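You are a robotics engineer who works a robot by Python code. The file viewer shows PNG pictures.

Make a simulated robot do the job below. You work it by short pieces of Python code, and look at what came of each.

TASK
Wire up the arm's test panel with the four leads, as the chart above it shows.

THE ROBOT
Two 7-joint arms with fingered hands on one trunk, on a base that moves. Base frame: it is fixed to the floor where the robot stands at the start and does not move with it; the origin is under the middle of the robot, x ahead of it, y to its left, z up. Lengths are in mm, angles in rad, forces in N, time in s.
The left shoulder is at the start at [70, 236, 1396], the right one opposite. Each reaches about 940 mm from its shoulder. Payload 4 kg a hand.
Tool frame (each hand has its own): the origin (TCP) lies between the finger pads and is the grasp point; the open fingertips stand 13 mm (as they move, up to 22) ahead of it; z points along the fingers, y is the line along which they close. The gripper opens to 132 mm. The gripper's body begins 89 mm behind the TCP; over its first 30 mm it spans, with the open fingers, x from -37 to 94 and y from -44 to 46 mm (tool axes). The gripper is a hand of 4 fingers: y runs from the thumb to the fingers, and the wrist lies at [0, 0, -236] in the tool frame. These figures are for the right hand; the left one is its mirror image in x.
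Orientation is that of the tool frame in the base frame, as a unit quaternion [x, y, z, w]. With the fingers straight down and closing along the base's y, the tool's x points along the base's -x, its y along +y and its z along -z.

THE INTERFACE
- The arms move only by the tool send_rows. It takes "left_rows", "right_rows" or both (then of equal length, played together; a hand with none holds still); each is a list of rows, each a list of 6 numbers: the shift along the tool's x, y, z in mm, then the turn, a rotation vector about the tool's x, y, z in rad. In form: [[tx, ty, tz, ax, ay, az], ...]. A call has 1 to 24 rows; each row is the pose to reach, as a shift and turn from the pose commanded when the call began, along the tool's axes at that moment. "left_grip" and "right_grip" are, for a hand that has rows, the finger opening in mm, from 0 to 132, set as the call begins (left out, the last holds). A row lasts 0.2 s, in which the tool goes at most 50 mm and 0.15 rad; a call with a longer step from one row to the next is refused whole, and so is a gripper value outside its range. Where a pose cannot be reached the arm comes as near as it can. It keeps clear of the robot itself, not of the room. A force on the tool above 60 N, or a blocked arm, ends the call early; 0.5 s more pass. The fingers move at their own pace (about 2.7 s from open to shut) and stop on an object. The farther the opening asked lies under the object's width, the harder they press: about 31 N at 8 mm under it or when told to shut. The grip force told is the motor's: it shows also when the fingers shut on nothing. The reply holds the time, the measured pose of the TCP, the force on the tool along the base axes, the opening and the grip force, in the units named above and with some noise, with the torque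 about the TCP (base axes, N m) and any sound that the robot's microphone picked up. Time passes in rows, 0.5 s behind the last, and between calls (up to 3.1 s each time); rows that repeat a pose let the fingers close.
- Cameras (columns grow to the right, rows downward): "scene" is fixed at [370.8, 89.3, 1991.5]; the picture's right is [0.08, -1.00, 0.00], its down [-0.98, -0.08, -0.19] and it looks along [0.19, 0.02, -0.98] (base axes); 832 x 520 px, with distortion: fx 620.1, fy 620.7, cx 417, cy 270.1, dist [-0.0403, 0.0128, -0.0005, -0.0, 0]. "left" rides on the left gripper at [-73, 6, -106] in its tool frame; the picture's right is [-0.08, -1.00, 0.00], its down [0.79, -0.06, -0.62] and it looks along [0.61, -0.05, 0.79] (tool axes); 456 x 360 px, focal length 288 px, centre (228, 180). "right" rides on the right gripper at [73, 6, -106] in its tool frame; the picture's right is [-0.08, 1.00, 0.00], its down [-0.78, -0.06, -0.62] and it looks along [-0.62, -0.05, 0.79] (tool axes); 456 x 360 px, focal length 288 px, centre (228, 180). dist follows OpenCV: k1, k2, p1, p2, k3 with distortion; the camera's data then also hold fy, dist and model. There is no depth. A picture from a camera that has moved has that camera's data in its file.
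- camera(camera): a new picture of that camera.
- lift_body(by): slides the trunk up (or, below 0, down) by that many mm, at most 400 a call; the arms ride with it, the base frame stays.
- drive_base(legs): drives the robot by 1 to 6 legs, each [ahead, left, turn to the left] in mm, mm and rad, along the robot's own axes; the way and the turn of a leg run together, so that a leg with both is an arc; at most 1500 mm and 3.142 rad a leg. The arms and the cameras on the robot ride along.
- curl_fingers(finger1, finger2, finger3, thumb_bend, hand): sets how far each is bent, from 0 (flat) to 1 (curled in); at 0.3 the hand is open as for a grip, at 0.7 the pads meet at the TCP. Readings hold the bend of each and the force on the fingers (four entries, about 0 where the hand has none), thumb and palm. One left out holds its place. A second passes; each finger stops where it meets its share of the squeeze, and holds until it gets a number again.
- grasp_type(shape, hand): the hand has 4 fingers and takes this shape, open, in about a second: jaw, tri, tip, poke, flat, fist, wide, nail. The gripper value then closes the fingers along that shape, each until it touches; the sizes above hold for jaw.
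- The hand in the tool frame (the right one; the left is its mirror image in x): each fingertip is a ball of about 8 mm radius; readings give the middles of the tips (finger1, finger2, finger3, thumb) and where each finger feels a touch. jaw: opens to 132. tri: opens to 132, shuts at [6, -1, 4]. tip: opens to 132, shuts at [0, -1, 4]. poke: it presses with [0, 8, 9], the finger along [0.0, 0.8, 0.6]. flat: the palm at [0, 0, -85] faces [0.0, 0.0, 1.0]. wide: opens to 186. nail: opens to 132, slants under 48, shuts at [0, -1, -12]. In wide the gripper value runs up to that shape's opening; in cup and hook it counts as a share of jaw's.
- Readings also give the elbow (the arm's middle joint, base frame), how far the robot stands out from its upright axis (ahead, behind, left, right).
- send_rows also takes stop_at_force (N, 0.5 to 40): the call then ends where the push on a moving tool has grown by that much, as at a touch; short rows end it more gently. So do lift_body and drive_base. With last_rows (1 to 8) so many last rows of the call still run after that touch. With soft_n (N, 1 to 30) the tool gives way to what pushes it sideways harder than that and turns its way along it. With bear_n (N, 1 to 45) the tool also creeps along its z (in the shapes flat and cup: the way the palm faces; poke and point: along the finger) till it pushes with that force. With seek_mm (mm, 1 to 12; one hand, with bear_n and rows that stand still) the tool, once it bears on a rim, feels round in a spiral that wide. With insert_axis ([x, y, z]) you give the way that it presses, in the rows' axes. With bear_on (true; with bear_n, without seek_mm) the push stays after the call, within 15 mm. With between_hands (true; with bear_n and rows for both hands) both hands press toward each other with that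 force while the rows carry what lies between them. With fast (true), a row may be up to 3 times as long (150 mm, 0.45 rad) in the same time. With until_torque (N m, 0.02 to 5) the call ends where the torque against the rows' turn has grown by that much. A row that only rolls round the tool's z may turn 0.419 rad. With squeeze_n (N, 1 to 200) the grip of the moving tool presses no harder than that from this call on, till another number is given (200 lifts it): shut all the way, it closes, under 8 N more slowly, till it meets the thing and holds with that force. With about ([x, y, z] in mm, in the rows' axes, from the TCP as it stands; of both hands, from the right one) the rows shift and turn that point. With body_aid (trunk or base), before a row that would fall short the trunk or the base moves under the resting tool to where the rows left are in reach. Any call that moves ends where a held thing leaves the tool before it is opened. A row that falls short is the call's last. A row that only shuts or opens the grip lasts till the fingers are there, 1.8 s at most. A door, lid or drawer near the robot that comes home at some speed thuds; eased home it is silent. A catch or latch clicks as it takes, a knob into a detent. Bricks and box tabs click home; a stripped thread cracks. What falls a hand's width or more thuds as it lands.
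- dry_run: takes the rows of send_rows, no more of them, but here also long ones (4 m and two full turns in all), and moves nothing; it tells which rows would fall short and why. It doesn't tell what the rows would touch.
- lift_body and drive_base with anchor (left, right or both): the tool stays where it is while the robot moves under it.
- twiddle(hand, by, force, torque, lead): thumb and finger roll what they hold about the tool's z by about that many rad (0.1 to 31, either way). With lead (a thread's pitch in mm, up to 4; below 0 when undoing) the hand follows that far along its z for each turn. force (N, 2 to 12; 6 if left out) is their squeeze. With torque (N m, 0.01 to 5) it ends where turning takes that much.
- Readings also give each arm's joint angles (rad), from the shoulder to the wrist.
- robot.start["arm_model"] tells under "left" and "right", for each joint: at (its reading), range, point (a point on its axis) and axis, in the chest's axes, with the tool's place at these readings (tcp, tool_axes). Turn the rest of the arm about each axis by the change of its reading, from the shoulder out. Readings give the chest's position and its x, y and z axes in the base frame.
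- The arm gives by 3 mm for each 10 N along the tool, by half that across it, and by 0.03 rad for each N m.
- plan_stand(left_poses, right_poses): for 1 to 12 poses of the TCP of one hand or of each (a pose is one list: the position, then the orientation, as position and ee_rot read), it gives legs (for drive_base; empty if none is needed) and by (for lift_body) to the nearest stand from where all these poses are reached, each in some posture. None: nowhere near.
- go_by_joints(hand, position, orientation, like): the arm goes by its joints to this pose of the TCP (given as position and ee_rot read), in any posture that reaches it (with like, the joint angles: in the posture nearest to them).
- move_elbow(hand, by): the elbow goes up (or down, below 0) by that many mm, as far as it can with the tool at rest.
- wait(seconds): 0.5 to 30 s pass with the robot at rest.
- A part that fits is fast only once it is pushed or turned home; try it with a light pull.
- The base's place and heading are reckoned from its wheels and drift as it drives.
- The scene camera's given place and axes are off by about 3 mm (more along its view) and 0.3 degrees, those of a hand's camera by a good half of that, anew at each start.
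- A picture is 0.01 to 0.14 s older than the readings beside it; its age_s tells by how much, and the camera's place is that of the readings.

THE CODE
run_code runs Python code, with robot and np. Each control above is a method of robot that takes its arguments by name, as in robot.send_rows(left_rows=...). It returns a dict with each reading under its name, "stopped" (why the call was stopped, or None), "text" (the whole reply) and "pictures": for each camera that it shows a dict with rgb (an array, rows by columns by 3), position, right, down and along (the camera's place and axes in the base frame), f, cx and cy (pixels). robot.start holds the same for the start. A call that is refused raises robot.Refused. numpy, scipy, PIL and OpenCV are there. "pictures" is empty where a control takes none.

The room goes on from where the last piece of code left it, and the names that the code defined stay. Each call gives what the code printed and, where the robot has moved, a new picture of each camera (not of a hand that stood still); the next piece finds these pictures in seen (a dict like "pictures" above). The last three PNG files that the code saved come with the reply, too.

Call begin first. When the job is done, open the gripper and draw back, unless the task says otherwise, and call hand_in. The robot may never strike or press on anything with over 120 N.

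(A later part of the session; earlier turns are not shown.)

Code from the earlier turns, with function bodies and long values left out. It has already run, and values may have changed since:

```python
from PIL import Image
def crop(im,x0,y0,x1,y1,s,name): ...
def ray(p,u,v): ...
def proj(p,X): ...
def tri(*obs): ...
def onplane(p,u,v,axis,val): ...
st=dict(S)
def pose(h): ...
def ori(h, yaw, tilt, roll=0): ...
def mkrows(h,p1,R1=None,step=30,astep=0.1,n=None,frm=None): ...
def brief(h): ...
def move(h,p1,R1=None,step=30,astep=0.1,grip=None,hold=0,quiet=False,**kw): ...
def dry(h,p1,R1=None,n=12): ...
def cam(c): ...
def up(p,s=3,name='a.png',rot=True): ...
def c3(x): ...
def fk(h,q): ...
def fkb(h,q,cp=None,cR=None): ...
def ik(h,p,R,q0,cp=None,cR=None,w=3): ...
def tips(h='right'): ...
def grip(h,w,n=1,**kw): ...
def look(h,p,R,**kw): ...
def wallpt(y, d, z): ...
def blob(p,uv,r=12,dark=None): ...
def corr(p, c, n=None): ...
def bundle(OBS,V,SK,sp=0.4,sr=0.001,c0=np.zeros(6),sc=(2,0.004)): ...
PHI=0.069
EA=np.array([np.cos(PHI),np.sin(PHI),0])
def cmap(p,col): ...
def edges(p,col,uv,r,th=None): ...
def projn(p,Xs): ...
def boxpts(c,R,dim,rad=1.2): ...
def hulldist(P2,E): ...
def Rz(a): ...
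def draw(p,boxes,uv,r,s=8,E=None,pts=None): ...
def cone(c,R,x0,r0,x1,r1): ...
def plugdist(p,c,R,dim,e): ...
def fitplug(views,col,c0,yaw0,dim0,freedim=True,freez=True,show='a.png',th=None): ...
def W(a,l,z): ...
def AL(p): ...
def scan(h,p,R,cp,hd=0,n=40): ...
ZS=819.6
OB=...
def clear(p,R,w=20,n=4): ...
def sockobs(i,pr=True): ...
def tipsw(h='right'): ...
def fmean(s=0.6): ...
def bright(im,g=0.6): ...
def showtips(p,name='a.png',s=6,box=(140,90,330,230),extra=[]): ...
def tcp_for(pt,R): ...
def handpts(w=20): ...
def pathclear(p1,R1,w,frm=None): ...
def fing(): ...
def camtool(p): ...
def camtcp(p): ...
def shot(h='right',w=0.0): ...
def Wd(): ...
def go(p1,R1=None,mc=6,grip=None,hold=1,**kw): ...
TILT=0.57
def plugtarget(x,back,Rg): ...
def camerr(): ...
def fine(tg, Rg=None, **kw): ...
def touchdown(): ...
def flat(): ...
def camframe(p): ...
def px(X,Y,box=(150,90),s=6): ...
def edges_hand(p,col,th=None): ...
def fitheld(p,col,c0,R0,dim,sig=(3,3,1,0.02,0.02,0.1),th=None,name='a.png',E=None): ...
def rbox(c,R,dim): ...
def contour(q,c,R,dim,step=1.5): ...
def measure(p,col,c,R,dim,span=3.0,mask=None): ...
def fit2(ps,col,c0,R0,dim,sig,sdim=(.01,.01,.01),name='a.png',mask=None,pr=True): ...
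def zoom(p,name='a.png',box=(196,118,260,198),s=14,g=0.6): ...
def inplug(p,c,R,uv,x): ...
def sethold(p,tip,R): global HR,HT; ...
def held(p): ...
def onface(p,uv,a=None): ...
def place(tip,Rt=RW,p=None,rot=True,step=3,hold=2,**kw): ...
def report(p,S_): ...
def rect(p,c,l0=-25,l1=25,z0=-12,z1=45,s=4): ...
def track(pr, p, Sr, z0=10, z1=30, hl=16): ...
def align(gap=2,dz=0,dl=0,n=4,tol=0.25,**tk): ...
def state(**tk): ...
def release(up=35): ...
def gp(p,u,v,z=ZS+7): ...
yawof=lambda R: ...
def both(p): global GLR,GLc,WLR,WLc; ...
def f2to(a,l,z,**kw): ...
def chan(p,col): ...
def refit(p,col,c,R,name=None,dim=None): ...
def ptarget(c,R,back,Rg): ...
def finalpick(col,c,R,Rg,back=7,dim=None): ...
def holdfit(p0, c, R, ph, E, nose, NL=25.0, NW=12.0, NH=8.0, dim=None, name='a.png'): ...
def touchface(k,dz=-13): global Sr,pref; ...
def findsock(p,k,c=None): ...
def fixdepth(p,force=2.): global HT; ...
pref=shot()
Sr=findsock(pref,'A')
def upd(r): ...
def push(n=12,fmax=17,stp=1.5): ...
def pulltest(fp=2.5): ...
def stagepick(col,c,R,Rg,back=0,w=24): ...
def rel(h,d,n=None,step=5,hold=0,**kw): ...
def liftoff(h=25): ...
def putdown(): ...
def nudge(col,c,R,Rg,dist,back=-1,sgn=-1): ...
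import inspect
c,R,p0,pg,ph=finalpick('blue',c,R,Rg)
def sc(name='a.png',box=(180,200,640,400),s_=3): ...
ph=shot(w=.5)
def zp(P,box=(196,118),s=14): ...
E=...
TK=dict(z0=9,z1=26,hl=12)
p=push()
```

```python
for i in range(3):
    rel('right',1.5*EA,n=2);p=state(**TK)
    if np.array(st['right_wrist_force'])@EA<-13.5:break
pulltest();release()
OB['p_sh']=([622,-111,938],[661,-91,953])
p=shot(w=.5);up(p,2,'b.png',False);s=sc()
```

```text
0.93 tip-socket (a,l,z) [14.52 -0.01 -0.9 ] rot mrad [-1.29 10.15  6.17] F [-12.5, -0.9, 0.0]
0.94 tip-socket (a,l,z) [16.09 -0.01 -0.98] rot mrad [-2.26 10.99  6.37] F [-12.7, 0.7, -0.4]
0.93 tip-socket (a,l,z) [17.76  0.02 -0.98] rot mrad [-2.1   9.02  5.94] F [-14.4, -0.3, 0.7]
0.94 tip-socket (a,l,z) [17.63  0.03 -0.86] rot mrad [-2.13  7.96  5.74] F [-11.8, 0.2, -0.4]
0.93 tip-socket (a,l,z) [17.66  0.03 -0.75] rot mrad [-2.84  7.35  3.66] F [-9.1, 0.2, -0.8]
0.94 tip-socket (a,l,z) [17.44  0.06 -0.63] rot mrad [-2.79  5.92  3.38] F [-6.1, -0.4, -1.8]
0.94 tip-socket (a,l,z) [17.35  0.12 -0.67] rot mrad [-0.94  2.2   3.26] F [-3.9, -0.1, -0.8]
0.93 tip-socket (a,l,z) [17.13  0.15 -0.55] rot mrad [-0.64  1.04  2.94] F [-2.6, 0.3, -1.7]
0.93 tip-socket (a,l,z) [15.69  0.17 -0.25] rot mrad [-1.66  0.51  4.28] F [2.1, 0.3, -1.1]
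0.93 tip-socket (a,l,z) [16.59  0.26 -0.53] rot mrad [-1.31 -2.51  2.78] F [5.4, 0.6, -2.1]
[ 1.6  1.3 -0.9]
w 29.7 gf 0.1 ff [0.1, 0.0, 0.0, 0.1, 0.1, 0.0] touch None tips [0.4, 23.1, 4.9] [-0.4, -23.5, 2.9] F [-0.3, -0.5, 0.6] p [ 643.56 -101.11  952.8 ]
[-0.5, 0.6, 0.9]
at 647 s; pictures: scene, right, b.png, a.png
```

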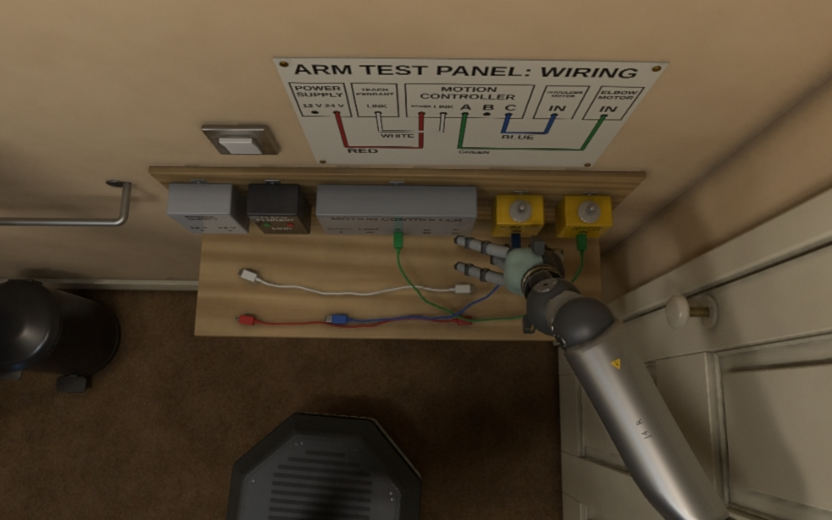

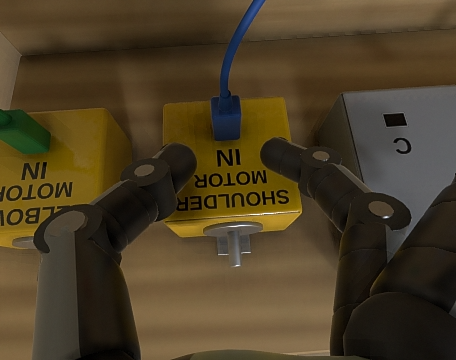

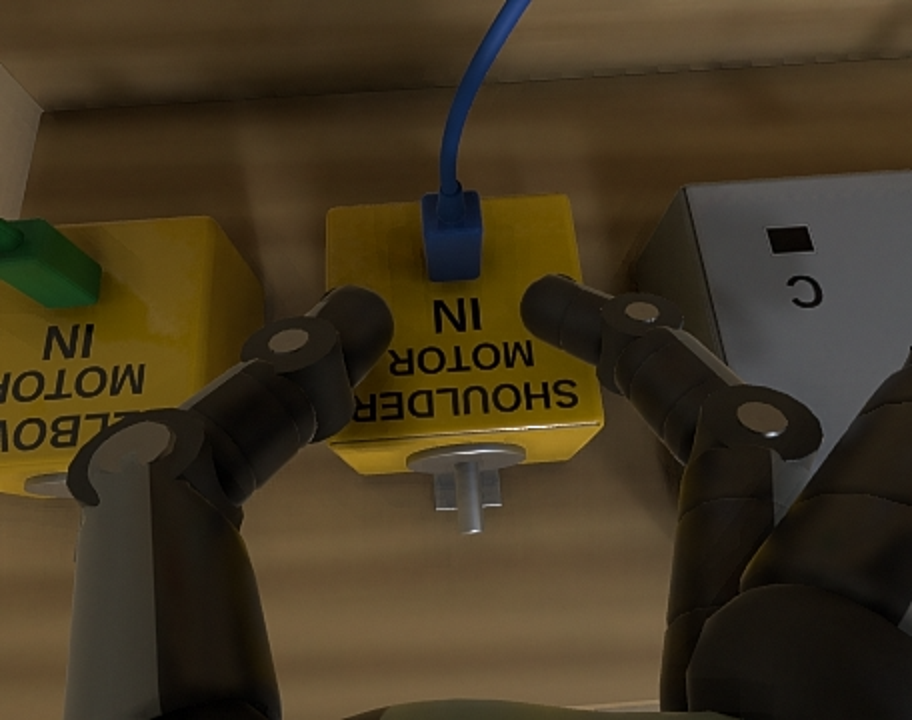

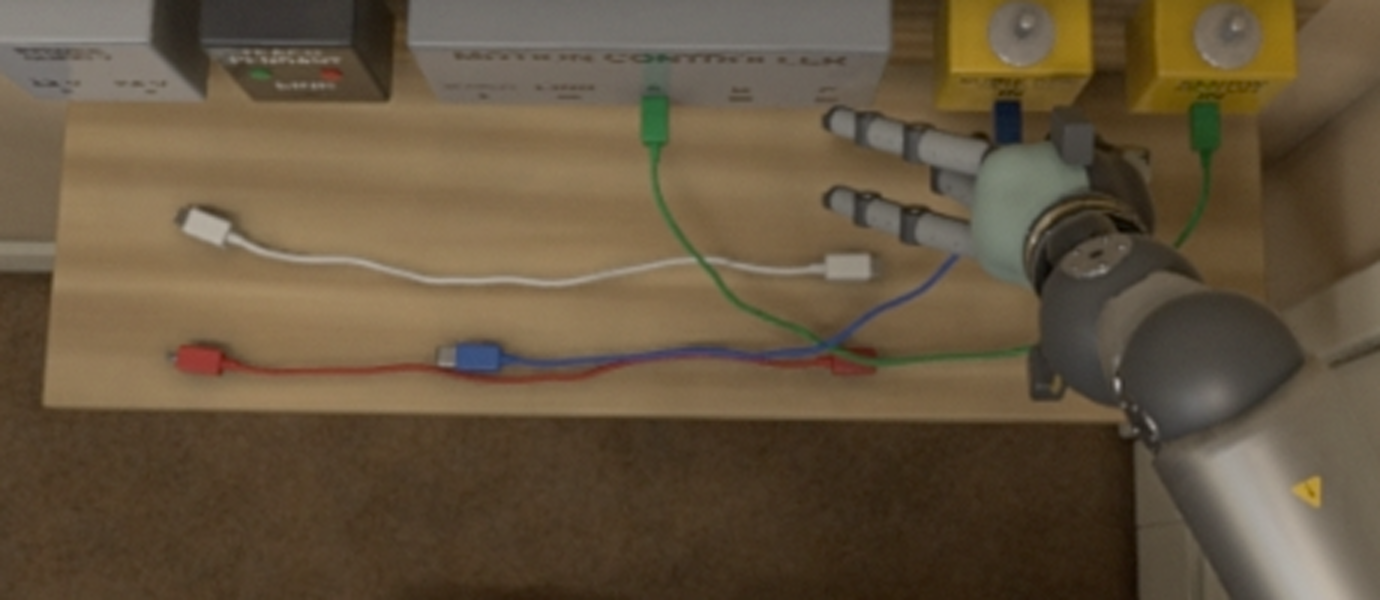

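```python
go(W(585,-90,1020),ori('right',PHI+0.1,TILT),step=15)
go(W(550,100,1030),ori('right',PHI+0.7,TILT),step=25,grip=26)
c0=onplane(s,180+c3(478),200+c3(357),2,ZS+10);print(AL(c0))
Rg=ori('right',PHI+1.6,TILT)
go(W(535,230,960),Rg,step=20)
go(W(AL(c0)[0],AL(c0)[1]+5,880),Rg,step=12,hold=2)
p=shot(w=.5);up(p,3,'b.png',False)
```

```text
at [ 584.59  -89.92 1020.7 ] err [-0.41  0.08  0.7 ] aerr 0.007 F [ 0.  -0.1  1. ] gf 0.0 clr (19.7, 'sp', 'ctrl') J [ 2.   1.4 -2.   2.1 -1.  -0.2  0.5]
at [ 548.77   99.5  1030.2 ] err [-1.23 -0.5   0.2 ] aerr 0.009 F [ 0.4 -0.3 -0.1] gf 0.0 clr (62.5, 'th', 'sh') J [ 2.   1.2 -2.   2.3 -0.9 -0.1  0.3]
[510.76 212.02 829.6 ]
at [535.81 229.7  960.8 ] err [ 0.81 -0.3   0.8 ] aerr 0.007 F [-0.1  0.4 -0.3] gf 0.1 clr (58.4, 'thk2', 'ctrl') J [ 1.8  0.8 -2.   2.  -0.7  0.3 -0.4]
at [510.84 216.5  878.7 ] err [ 0.08 -0.53 -1.3 ] aerr 0.005 F [-1.1  0.2 -1. ] gf 0.0 clr (58.5, 'thk2', 'ctrl') J [ 1.6  0.8 -2.1  1.9 -0.6  0.2 -0.6]
at 656 s; pictures: scene, right, b.png
```

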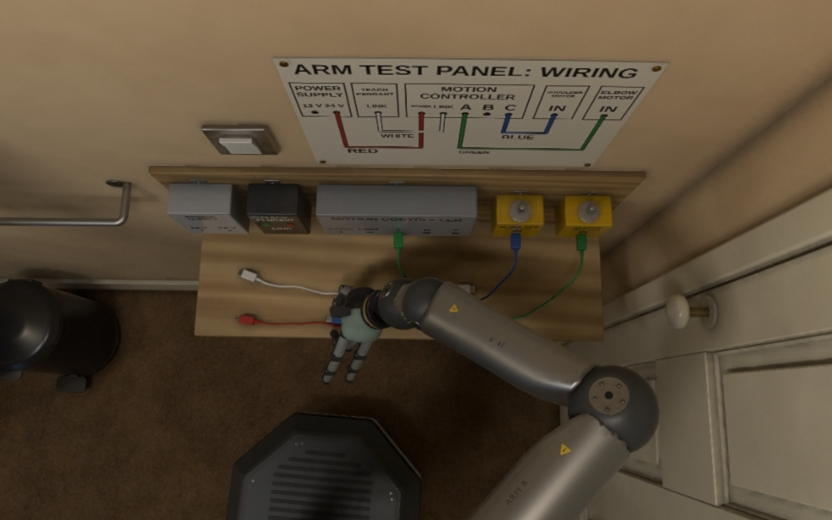

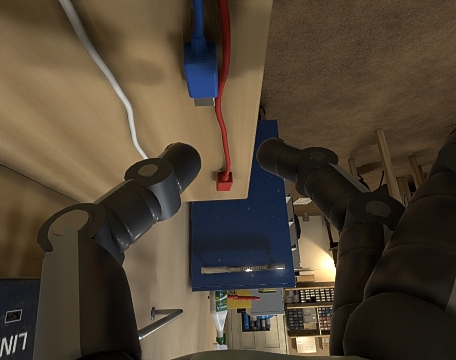

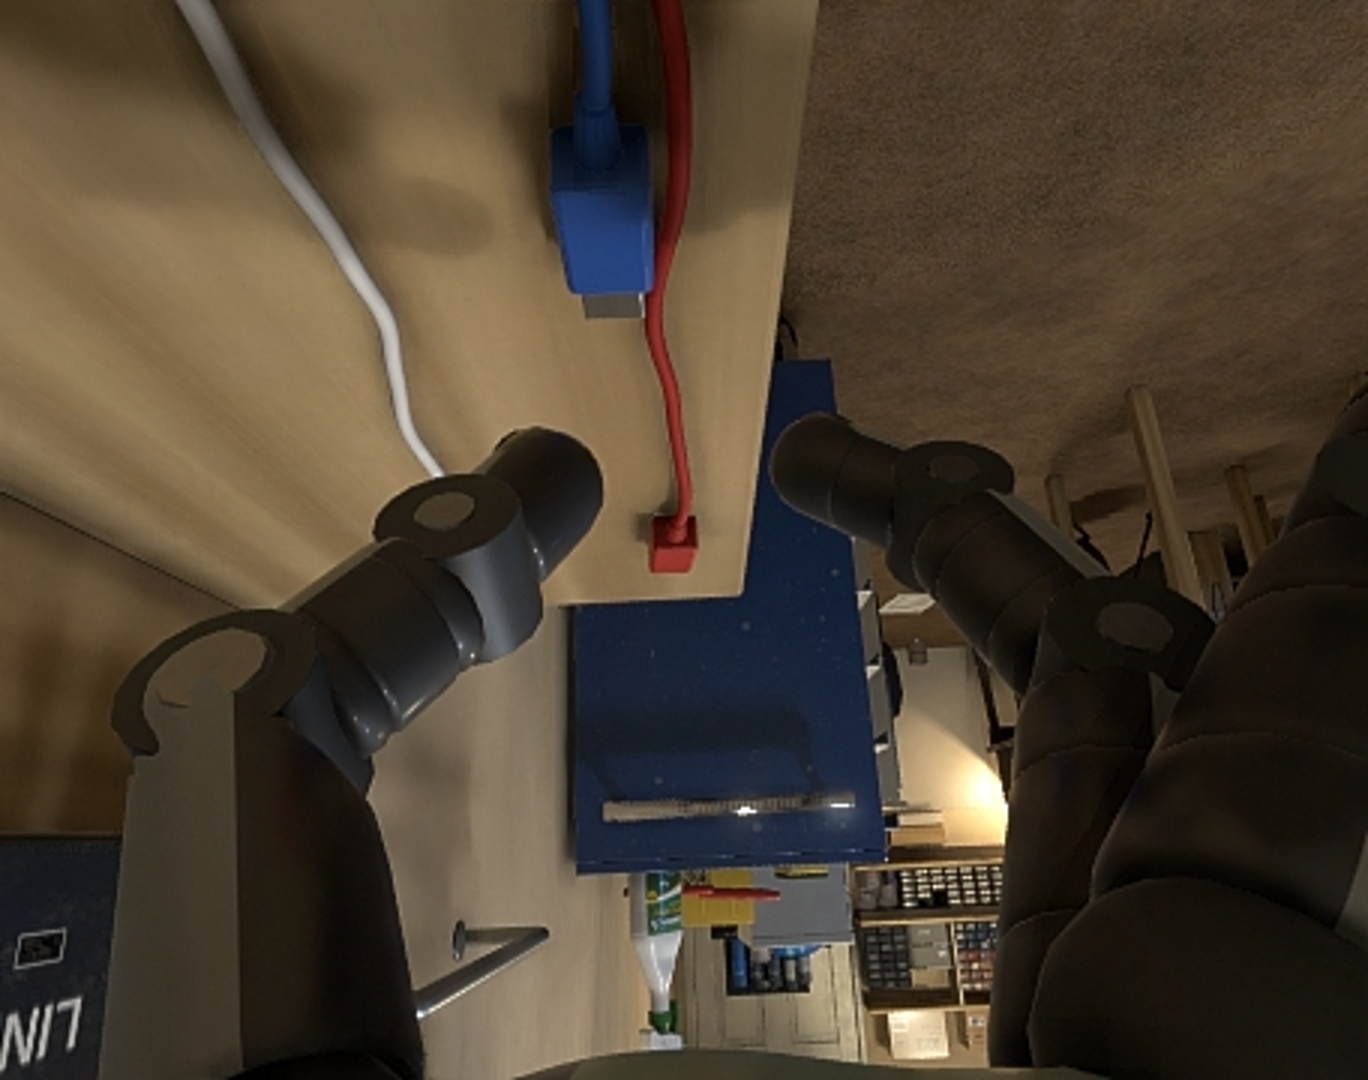

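```python
c,R=refit(p,'blue',gp(p,201,68),Rz(PHI+1.57),'c.png')
go(ptarget(c,R,-1,Rg)+[0,0,20],Rg,step=8,hold=2)
p=shot(w=.5);c,R=refit(p,'blue',c,R,'c.png')
c,R=nudge('blue',c,R,Rg,22);fing()
```

```text
blue [523.39 216.14 826.88] yaw 1.539
at [521.86 214.93 855.2 ] err [-0.83  0.19 -0.4 ] aerr 0.006 F [-0.2  1.   0.4] gf 0.0 clr (34.8, 'thk', 'shelf') J [ 1.6  0.7 -2.1  1.8 -0.6  0.2 -0.6]
blue [521.38 219.02 826.96] yaw 1.53
blue [541.6  213.48 826.88] yaw 1.441
w 26.9 gf 0.2 ff [0.0, 0.0, 0.0, 0.1, 0.1, 0.1] touch None tips [0.3, 21.1, 4.1] [-0.4, -22.1, 3.0] F [0.6, 0.0, -0.1] p [543.44 219.66 838.6 ]
at 666 s; pictures: scene, right, c.png, b.png, a.png
```

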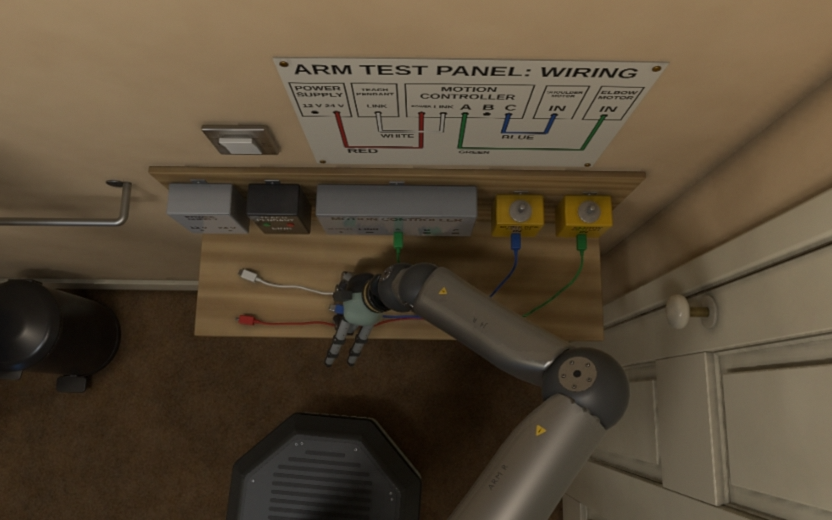

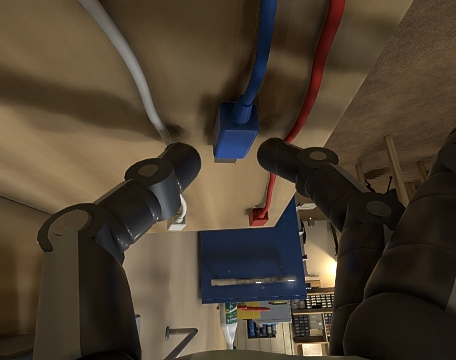

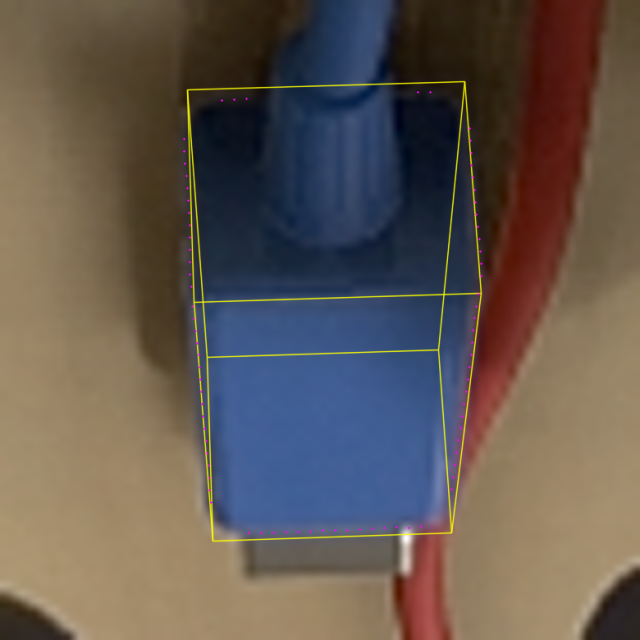

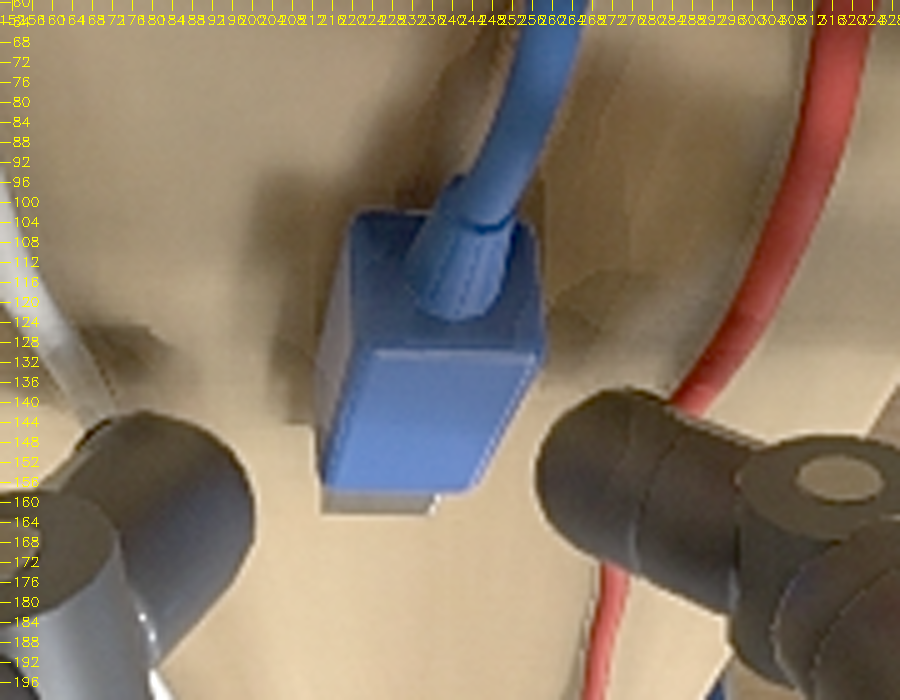

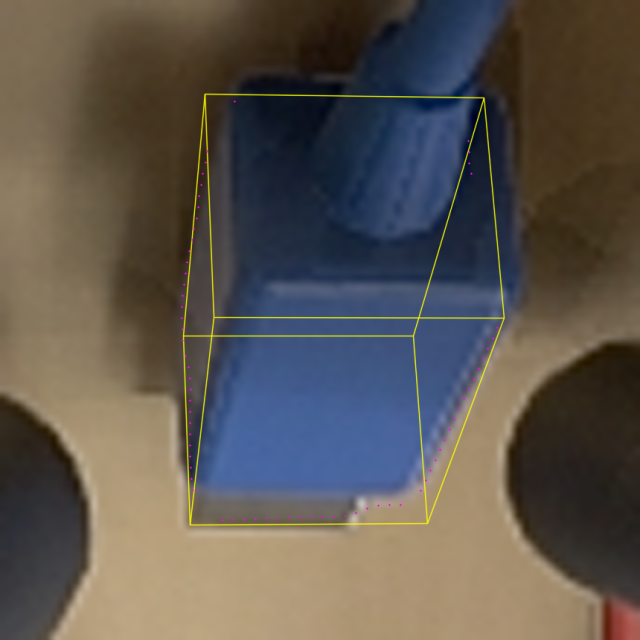

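```python
p=shot(w=.5)
c,R=refit(p,'blue',gp(p,235,130),Rz(PHI+1.35),'a.png')
c,R=refit(p,'blue',c,R,'a.png')
```

```text
blue [540.79 210.45 826.83] yaw 1.394
blue [540.67 210.5  826.83] yaw 1.405
at 667 s; pictures: scene, a.png
```

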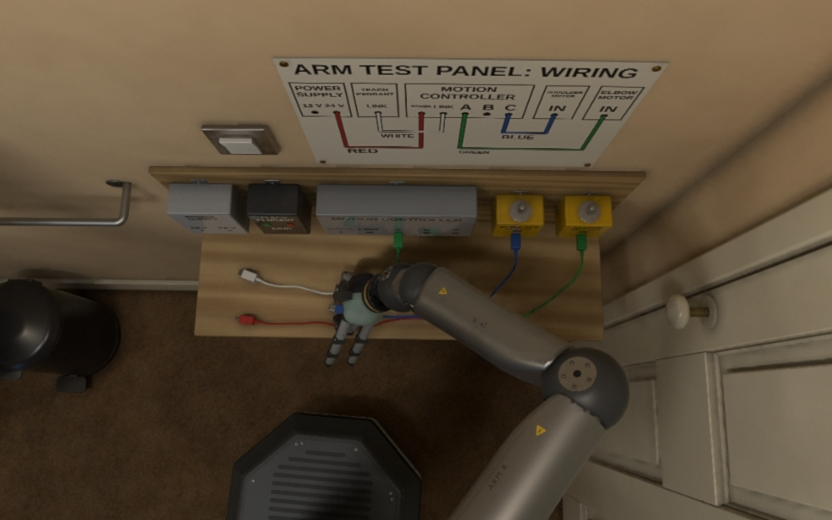

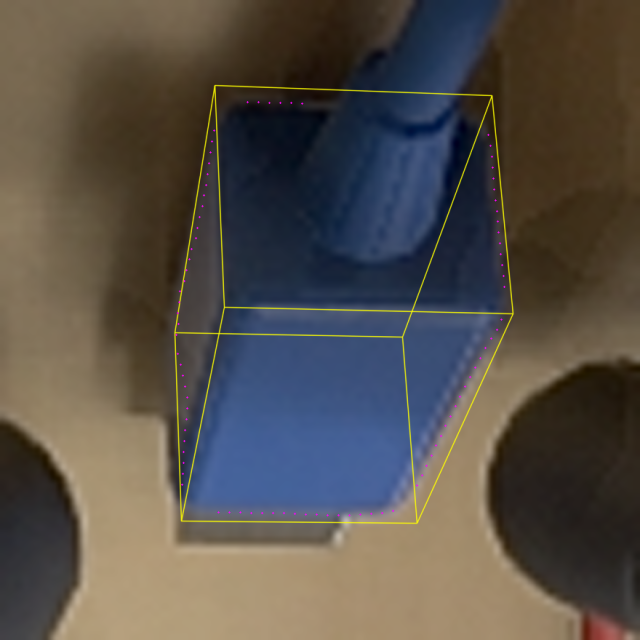

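```python
Rg=ori('right',PHI+1.42,TILT)
fine(ptarget(c,R,7,Rg)+[0,0,5],Rg,stop_at_force=3)
p=shot(w=.5);c,R=refit(p,'blue',c,R,'a.png');c,R=refit(p,'blue',c,R,'a.png');zoom(p,'b.png',box=(150,60,330,200),s=5);
```

```text
blue [541.7  212.98 826.94] yaw 1.366
blue [541.71 213.01 826.94] yaw 1.366
at 669 s; pictures: scene, right, a.png, b.png
```

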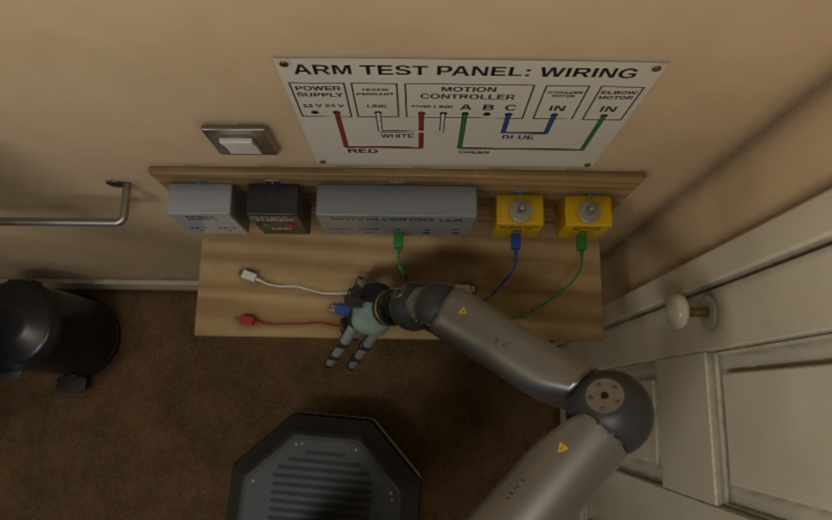

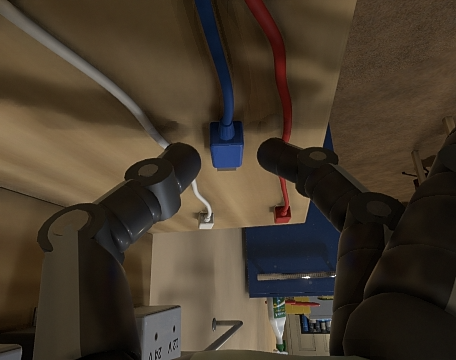

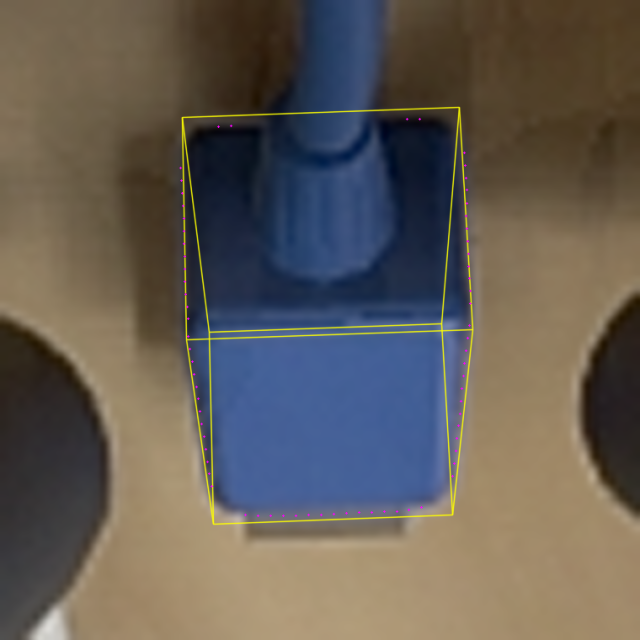

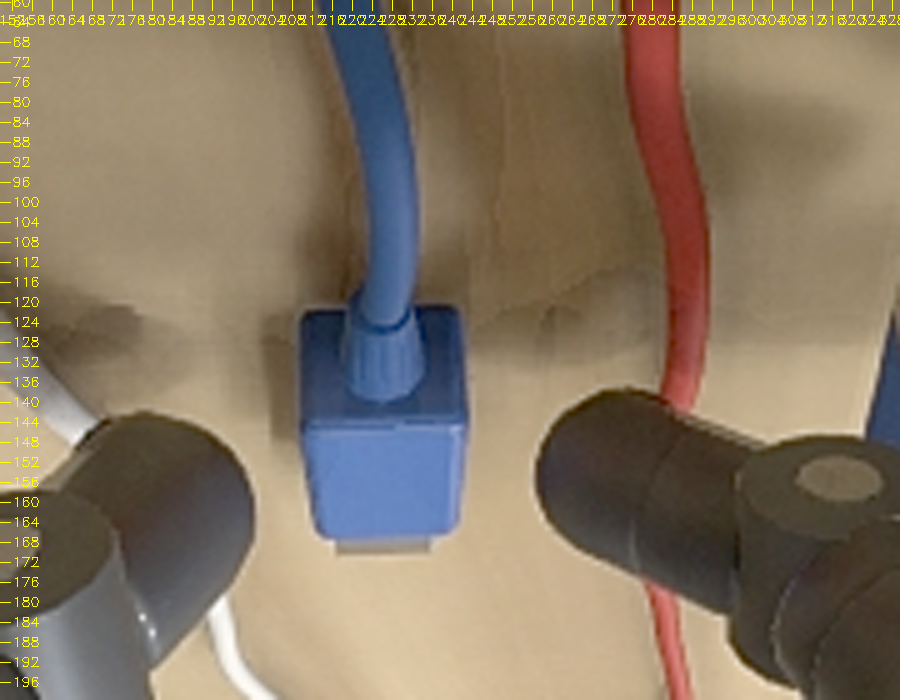

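```python
grip('right',22,2);fing()
c,R,p0,pg,ph=finalpick('blue',c,R,Rg)
ims=[zoom(q,None,box=(170,90,300,200),s=5) for q in (p0,pg,ph)]
Image.fromarray(np.hstack(ims)).save('b.png')
```

```text
w 21.9 gf 0.1 ff [0.1, 0.0, 0.0, 0.1, 0.0, 0.1] touch None tips [-0.1, 19.0, 5.2] [-0.6, -20.0, 3.2] F [0.2, 0.3, -1.1] p [536.29 200.4  841.  ]
blue [541.29 211.55 826.87] yaw 1.392
err [ 0.81 -2.8   0.73]
  >> stopped in row 15 (right hand): the force on the tool changed by as much as was asked; the commanded pose now lies on the row's line, as far along as the tool got
w 21.9 gf 0.0 ff [0.0, 0.0, 0.0, 0.1, 1.8, 0.0] touch [None, None, None, [6.0, -23.4, 15.1]] tips [-0.1, 19.0, 5.2] [0.2, -21.4, 4.0] F [-0.4, 0.1, 2.4] p [537.91 202.09 834.6 ]
blue [540.65 210.56 826.84] yaw 1.392
w 13.4 gf 14.3 ff [0.1, 13.6, 0.0, 0.0, 14.2, 0.0] touch [None, [0.0, 7.7, 4.7], None, [-0.1, -8.4, 3.1]] tips [-0.2, 13.2, 4.7] [0.1, -15.4, 3.3] F [-0.5, -0.1, 0.3] p [537.71 202.01 835.6 ]
w 13.0 gf 14.3 ff [0.0, 12.9, 0.0, 0.1, 12.7, 0.0] touch [None, [0.2, 7.2, 5.3], None, [-0.4, -7.5, 4.1]] tips [-0.2, 13.2, 4.7] [0.1, -15.4, 3.3] F [0.0, -0.4, 0.2] p [537.52 200.72 849.3 ]
[22.5, 103.7, -13.0] [-23.0, 103.0, -13.9]
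w 106.7 gf 13.3 ff [0.0, 12.9, 0.0, 0.0, 12.9, 0.0] touch [None, [0.3, 8.1, 4.7], None, [-0.3, -8.1, 2.0]] tips [-0.2, 13.2, 4.7] [0.1, -15.4, 3.3] F [0.6, 0.6, -0.4] p [537.52 200.72 849.3 ]
at 683 s; pictures: scene, right, a.png, b.png
```

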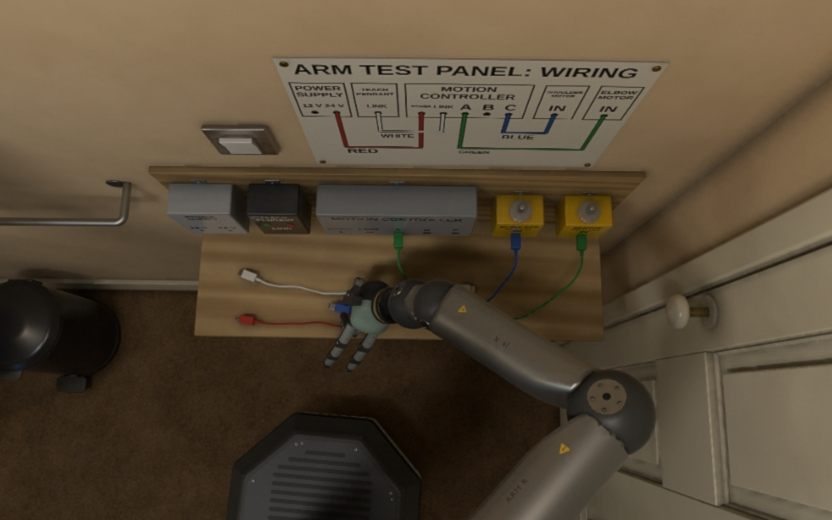

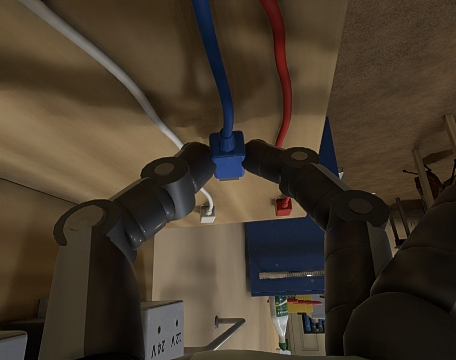

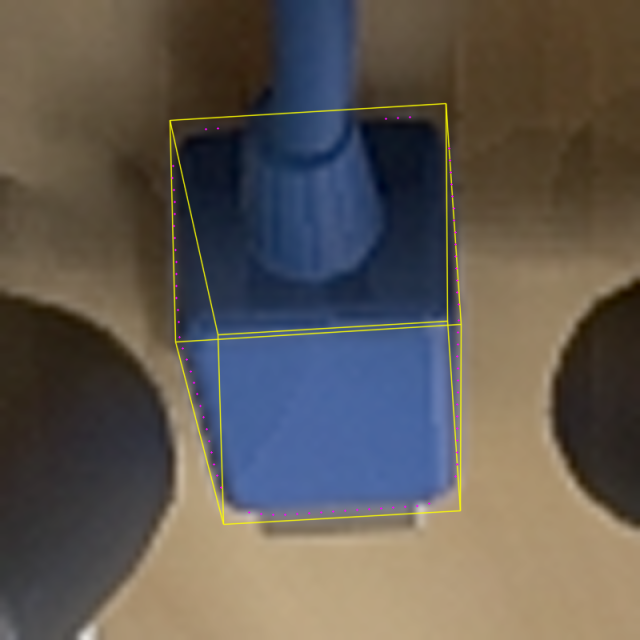

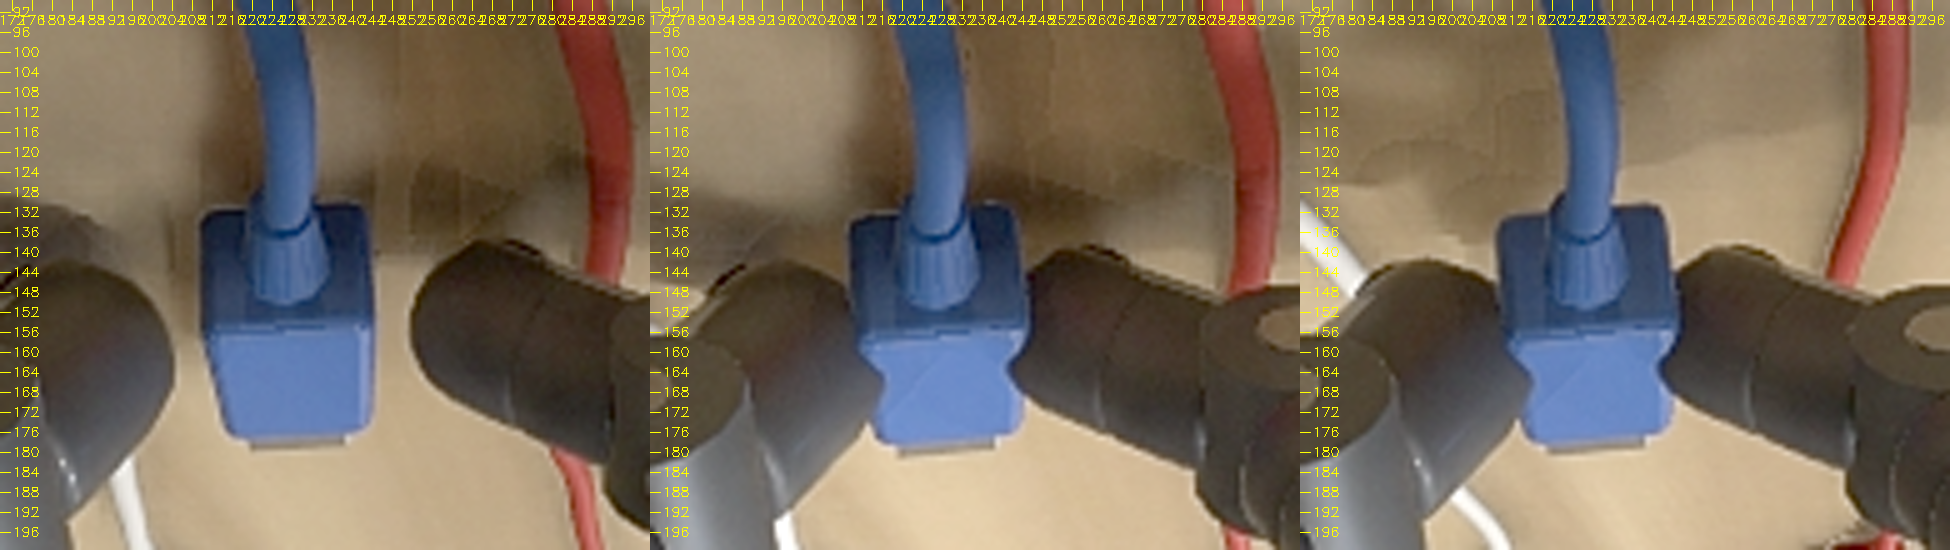

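```python
go(W(535,185,920),ori('right',PHI+1.3,TILT),step=12)
go(W(545,130,1000),ori('right',PHI+0.7,TILT),step=15)
go(W(570,10,1000),ori('right',PHI+0.05,TILT),step=15);fing()
upd(robot.curl_fingers(finger1=0.45,hand='right'));fmean(0.8);print(st['right_fingertips']);fing()
p=shot(w=.5);s=sc()
```

```text
at [536.34 186.57 920.  ] err [1.34 1.57 0.  ] aerr 0.007 F [ 0.4  0.5 -0.4] gf 13.4 clr (30.5, 'thk', 'shelf') J [ 1.7  0.9 -2.1  2.  -0.6  0.1 -0.3]
at [543.88 128.91 999.2 ] err [-1.12 -1.09 -0.8 ] aerr 0.008 F [-0.1 -0.3 -0.6] gf 13.1 clr (38.8, 'thk2', 'p_A') J [ 1.9  1.1 -2.   2.3 -0.8 -0.2  0.3]
at [ 570.22   11.11 1001.5 ] err [0.22 1.11 1.5 ] aerr 0.002 F [ 0.1 -0.1  0.2] gf 12.8 clr (66.9, 'th', 'p_A') J [ 1.9  1.2 -2.   2.3 -1.  -0.4  0.9]
w 106.7 gf 12.8 ff [0.0, 12.8, 0.1, 0.0, 12.8, 0.0] touch [None, [0.4, 7.9, 3.6], None, [0.6, -7.9, 3.0]] tips [-0.2, 13.2, 4.7] [0.1, -15.4, 3.3] F [0.1, -0.1, 0.2] p [ 570.22   11.11 1001.5 ]
[[22.9, 66.2, 6.7], [-0.2, 13.2, 4.7], [-23.0, 103.0, -13.9], [0.1, -15.4, 3.3]]
w 69.7 gf 12.8 ff [0.0, 12.9, 0.0, 0.1, 12.7, 0.0] touch [None, [0.4, 7.6, 4.3], None, [1.0, -8.3, 2.8]] tips [-0.2, 13.2, 4.7] [0.1, -15.4, 3.3] F [-0.1, -0.6, -0.4] p [ 570.23   11.21 1001.5 ]
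at 692 s; pictures: scene, right, a.png
```

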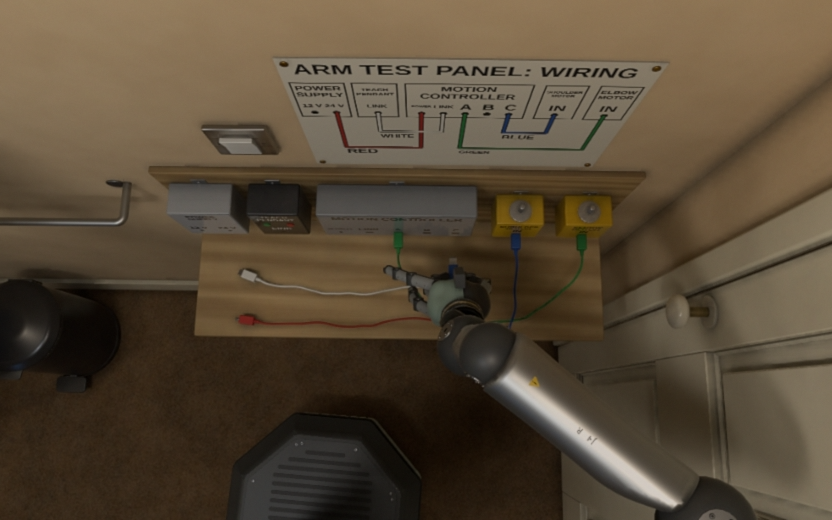

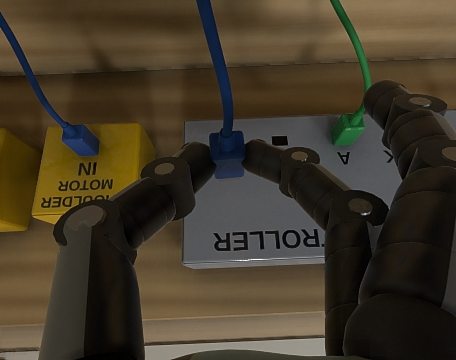

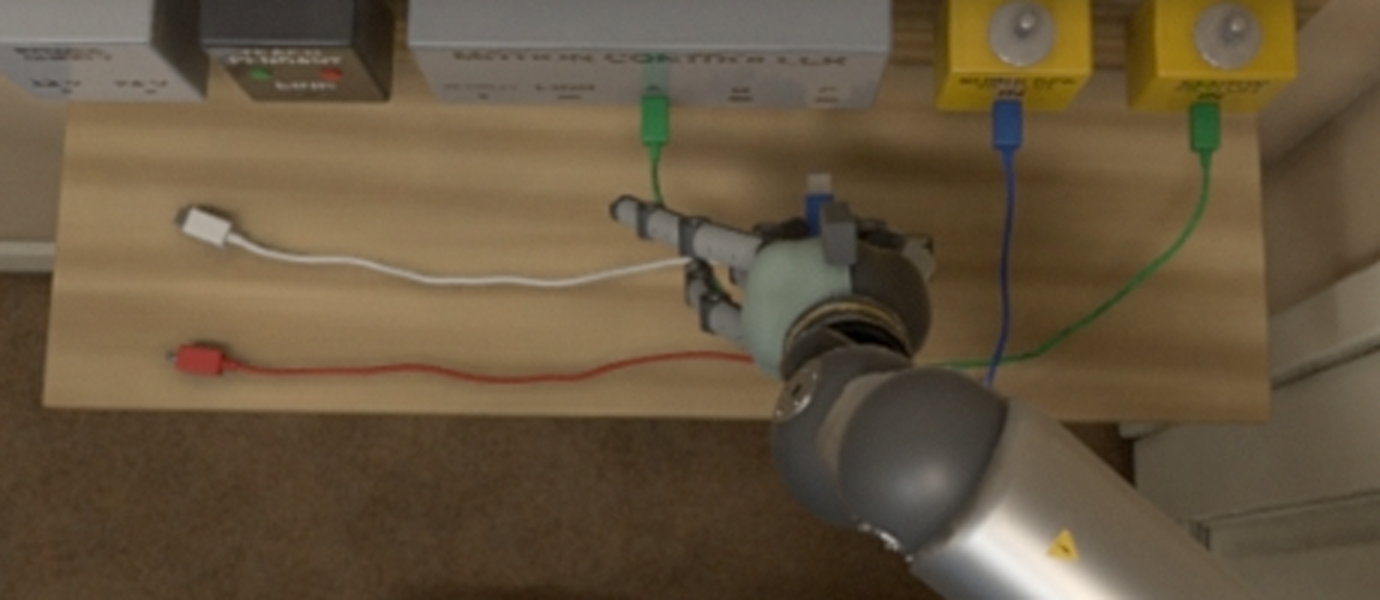

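```python
upd(robot.curl_fingers(finger1=0.5,hand='right'));fmean(0.8);print(st['right_fingertips'])
_hp0=handpts
def handpts(w=20):
    P=_hp0(w);t=np.array(st['right_fingertips'][0])
    if t[1]<80 and st['right_fingertips'][2][1]>95:
        P=[q for q in P if not(q[2].startswith('sp') and q[0][0]>0)]
        P+=[(t,9,'f1'),(t+[0,10,-20],12,'f1k'),([23,max(55,t[1]+4),-42],13,'f1k2'),([23,48,-76],13,'f1k3')]
    return P
_Wd=Wd
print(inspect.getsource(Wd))
go(W(605,4,942),ori('right',PHI+0.04,TILT),step=8,hold=2);fing()
ph=shot(w=.5);zoom(ph,'b.png');
```

```text
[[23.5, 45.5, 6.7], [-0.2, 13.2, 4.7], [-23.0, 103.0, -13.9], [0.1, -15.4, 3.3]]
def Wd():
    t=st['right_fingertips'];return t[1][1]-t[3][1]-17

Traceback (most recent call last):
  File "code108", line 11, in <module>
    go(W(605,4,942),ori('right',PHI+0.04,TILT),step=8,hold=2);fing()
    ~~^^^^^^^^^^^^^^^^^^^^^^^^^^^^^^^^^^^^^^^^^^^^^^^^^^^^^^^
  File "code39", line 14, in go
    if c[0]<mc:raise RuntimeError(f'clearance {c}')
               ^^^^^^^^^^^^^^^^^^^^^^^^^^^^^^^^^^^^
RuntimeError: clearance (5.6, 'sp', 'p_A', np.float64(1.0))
at 693 s; pictures: scene, right
```

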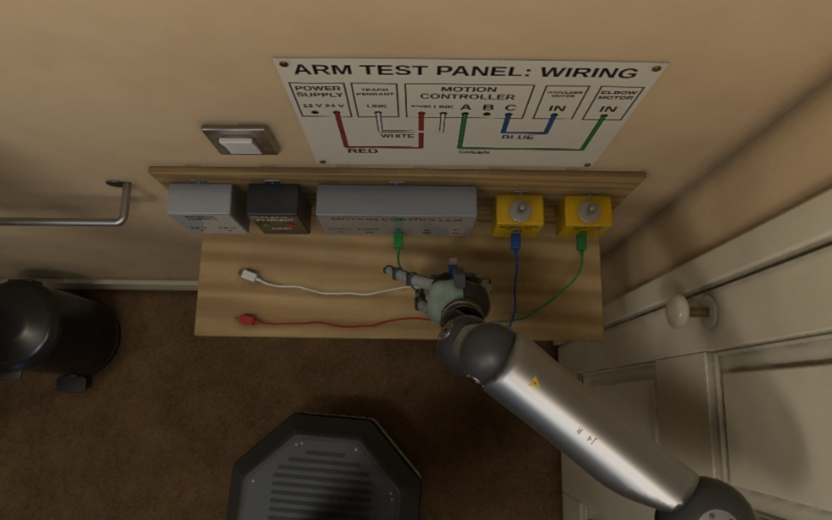

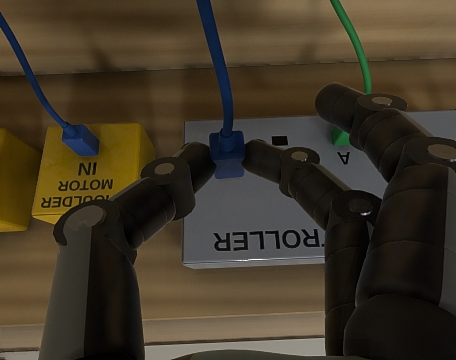

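```python
go(W(605,4,944),ori('right',PHI+0.04,TILT),step=8,hold=2,mc=4);fing()
ph=shot(w=.5);zoom(ph,'b.png');
```

```text
at [606.15   3.02 943.9 ] err [ 1.15 -0.98 -0.1 ] aerr 0.005 F [ 0.8 -0.3  0.2] gf 13.0 clr (7.2, 'sp', 'p_A') J [ 1.8  1.1 -2.   2.1 -0.8 -0.5  0.7]
w 50.5 gf 13.0 ff [0.0, 12.8, 0.0, 0.0, 12.9, 0.0] touch [None, [-0.1, 8.7, 4.3], None, [-0.2, -7.4, 2.9]] tips [-0.2, 13.2, 4.7] [0.1, -15.4, 3.3] F [0.8, -0.3, 0.2] p [606.15   3.02 943.9 ]
at 696 s; pictures: scene, right, b.png
```

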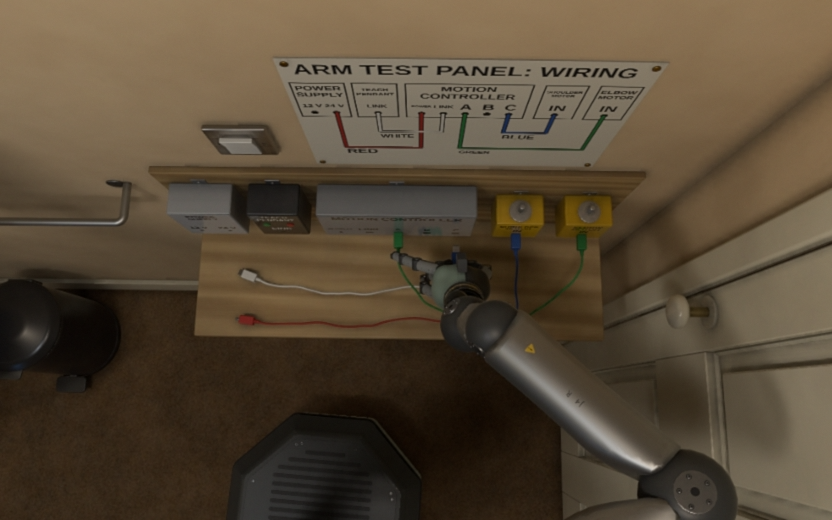

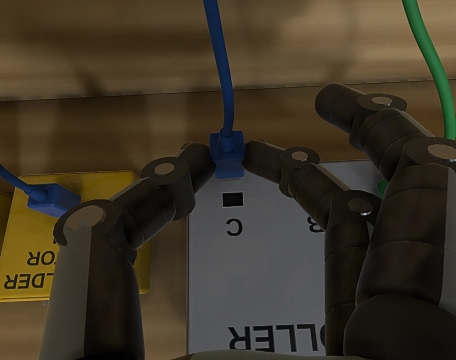

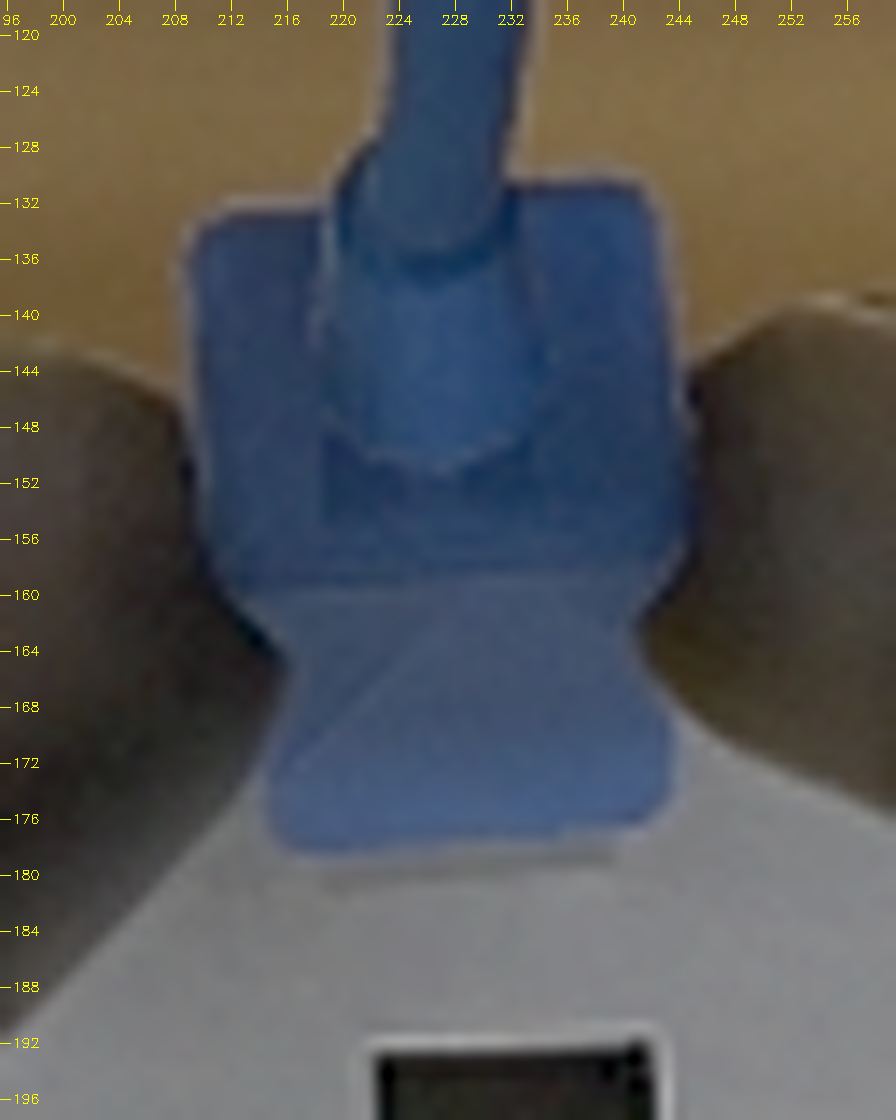

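```python
E=zp([(189,270),(195,360),(204,460),(661,220),(671,300),(678,370),(240,210),(300,208),(550,182),(610,179),(310,855),(450,846),(600,833),(266,800),(677,760)])
holdfit(p0,c,R,ph,E,zp([(324,891),(614,866)]))
touchface('C',dz=-11)
```

```text
shift [ 0.26 -0.24  0.24] rot [-39.25   2.63 -12.88] dim [28.   15.65 13.76] res [ 0.3  0.4 -0.  -0.   0.2 -0.1  0.2 -0.6  0.4 -0.2 -0.6  0.2  0.3 -1.4  0.2  0.6 -0.1  0.7 -0.3]
tip in tool [-24.83  -1.43  24.68] plug rot in world [-42.63   3.7   -1.7 ]
C [661.     3.69 945.72] size 12.875 9.125 area 110.6875
tip-socket (a,l,z) [-21.68  -1.42  -9.28] rot mrad [-42.63   3.7   -1.7 ] F [-0.3, 0.5, 1.2]
C [661.     4.56 945.92] size 13.125 9.125 area 113.40625
tip-socket (a,l,z) [-10.7    0.11 -10.75] rot mrad [ 1.26  0.71 -0.89] F [-0.2, -0.2, 0.9]
  >> stopped in row 9 (right hand): the force on the tool changed by as much as was asked; the commanded pose now lies on the row's line, as far along as the tool got
tip-socket (a,l,z) [ -0.22  -0.82 -12.27] rot mrad [ 0.14  2.11 -0.49] F [-1.1, 0.2, 0.0]
tip-socket (a,l,z) [ -0.06  -0.83 -11.96] rot mrad [ 0.17  2.74 -0.51] F [-3.4, -1.0, -0.6]
C [661.     3.15 945.31] size 13.125 9.25 area 111.78125
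tip-socket (a,l,z) [ -0.06   0.58 -11.36] rot mrad [ 0.17  2.74 -0.51] F [-3.4, -1.0, -0.6]
at 703 s; pictures: scene, right, a.png, b.png
```

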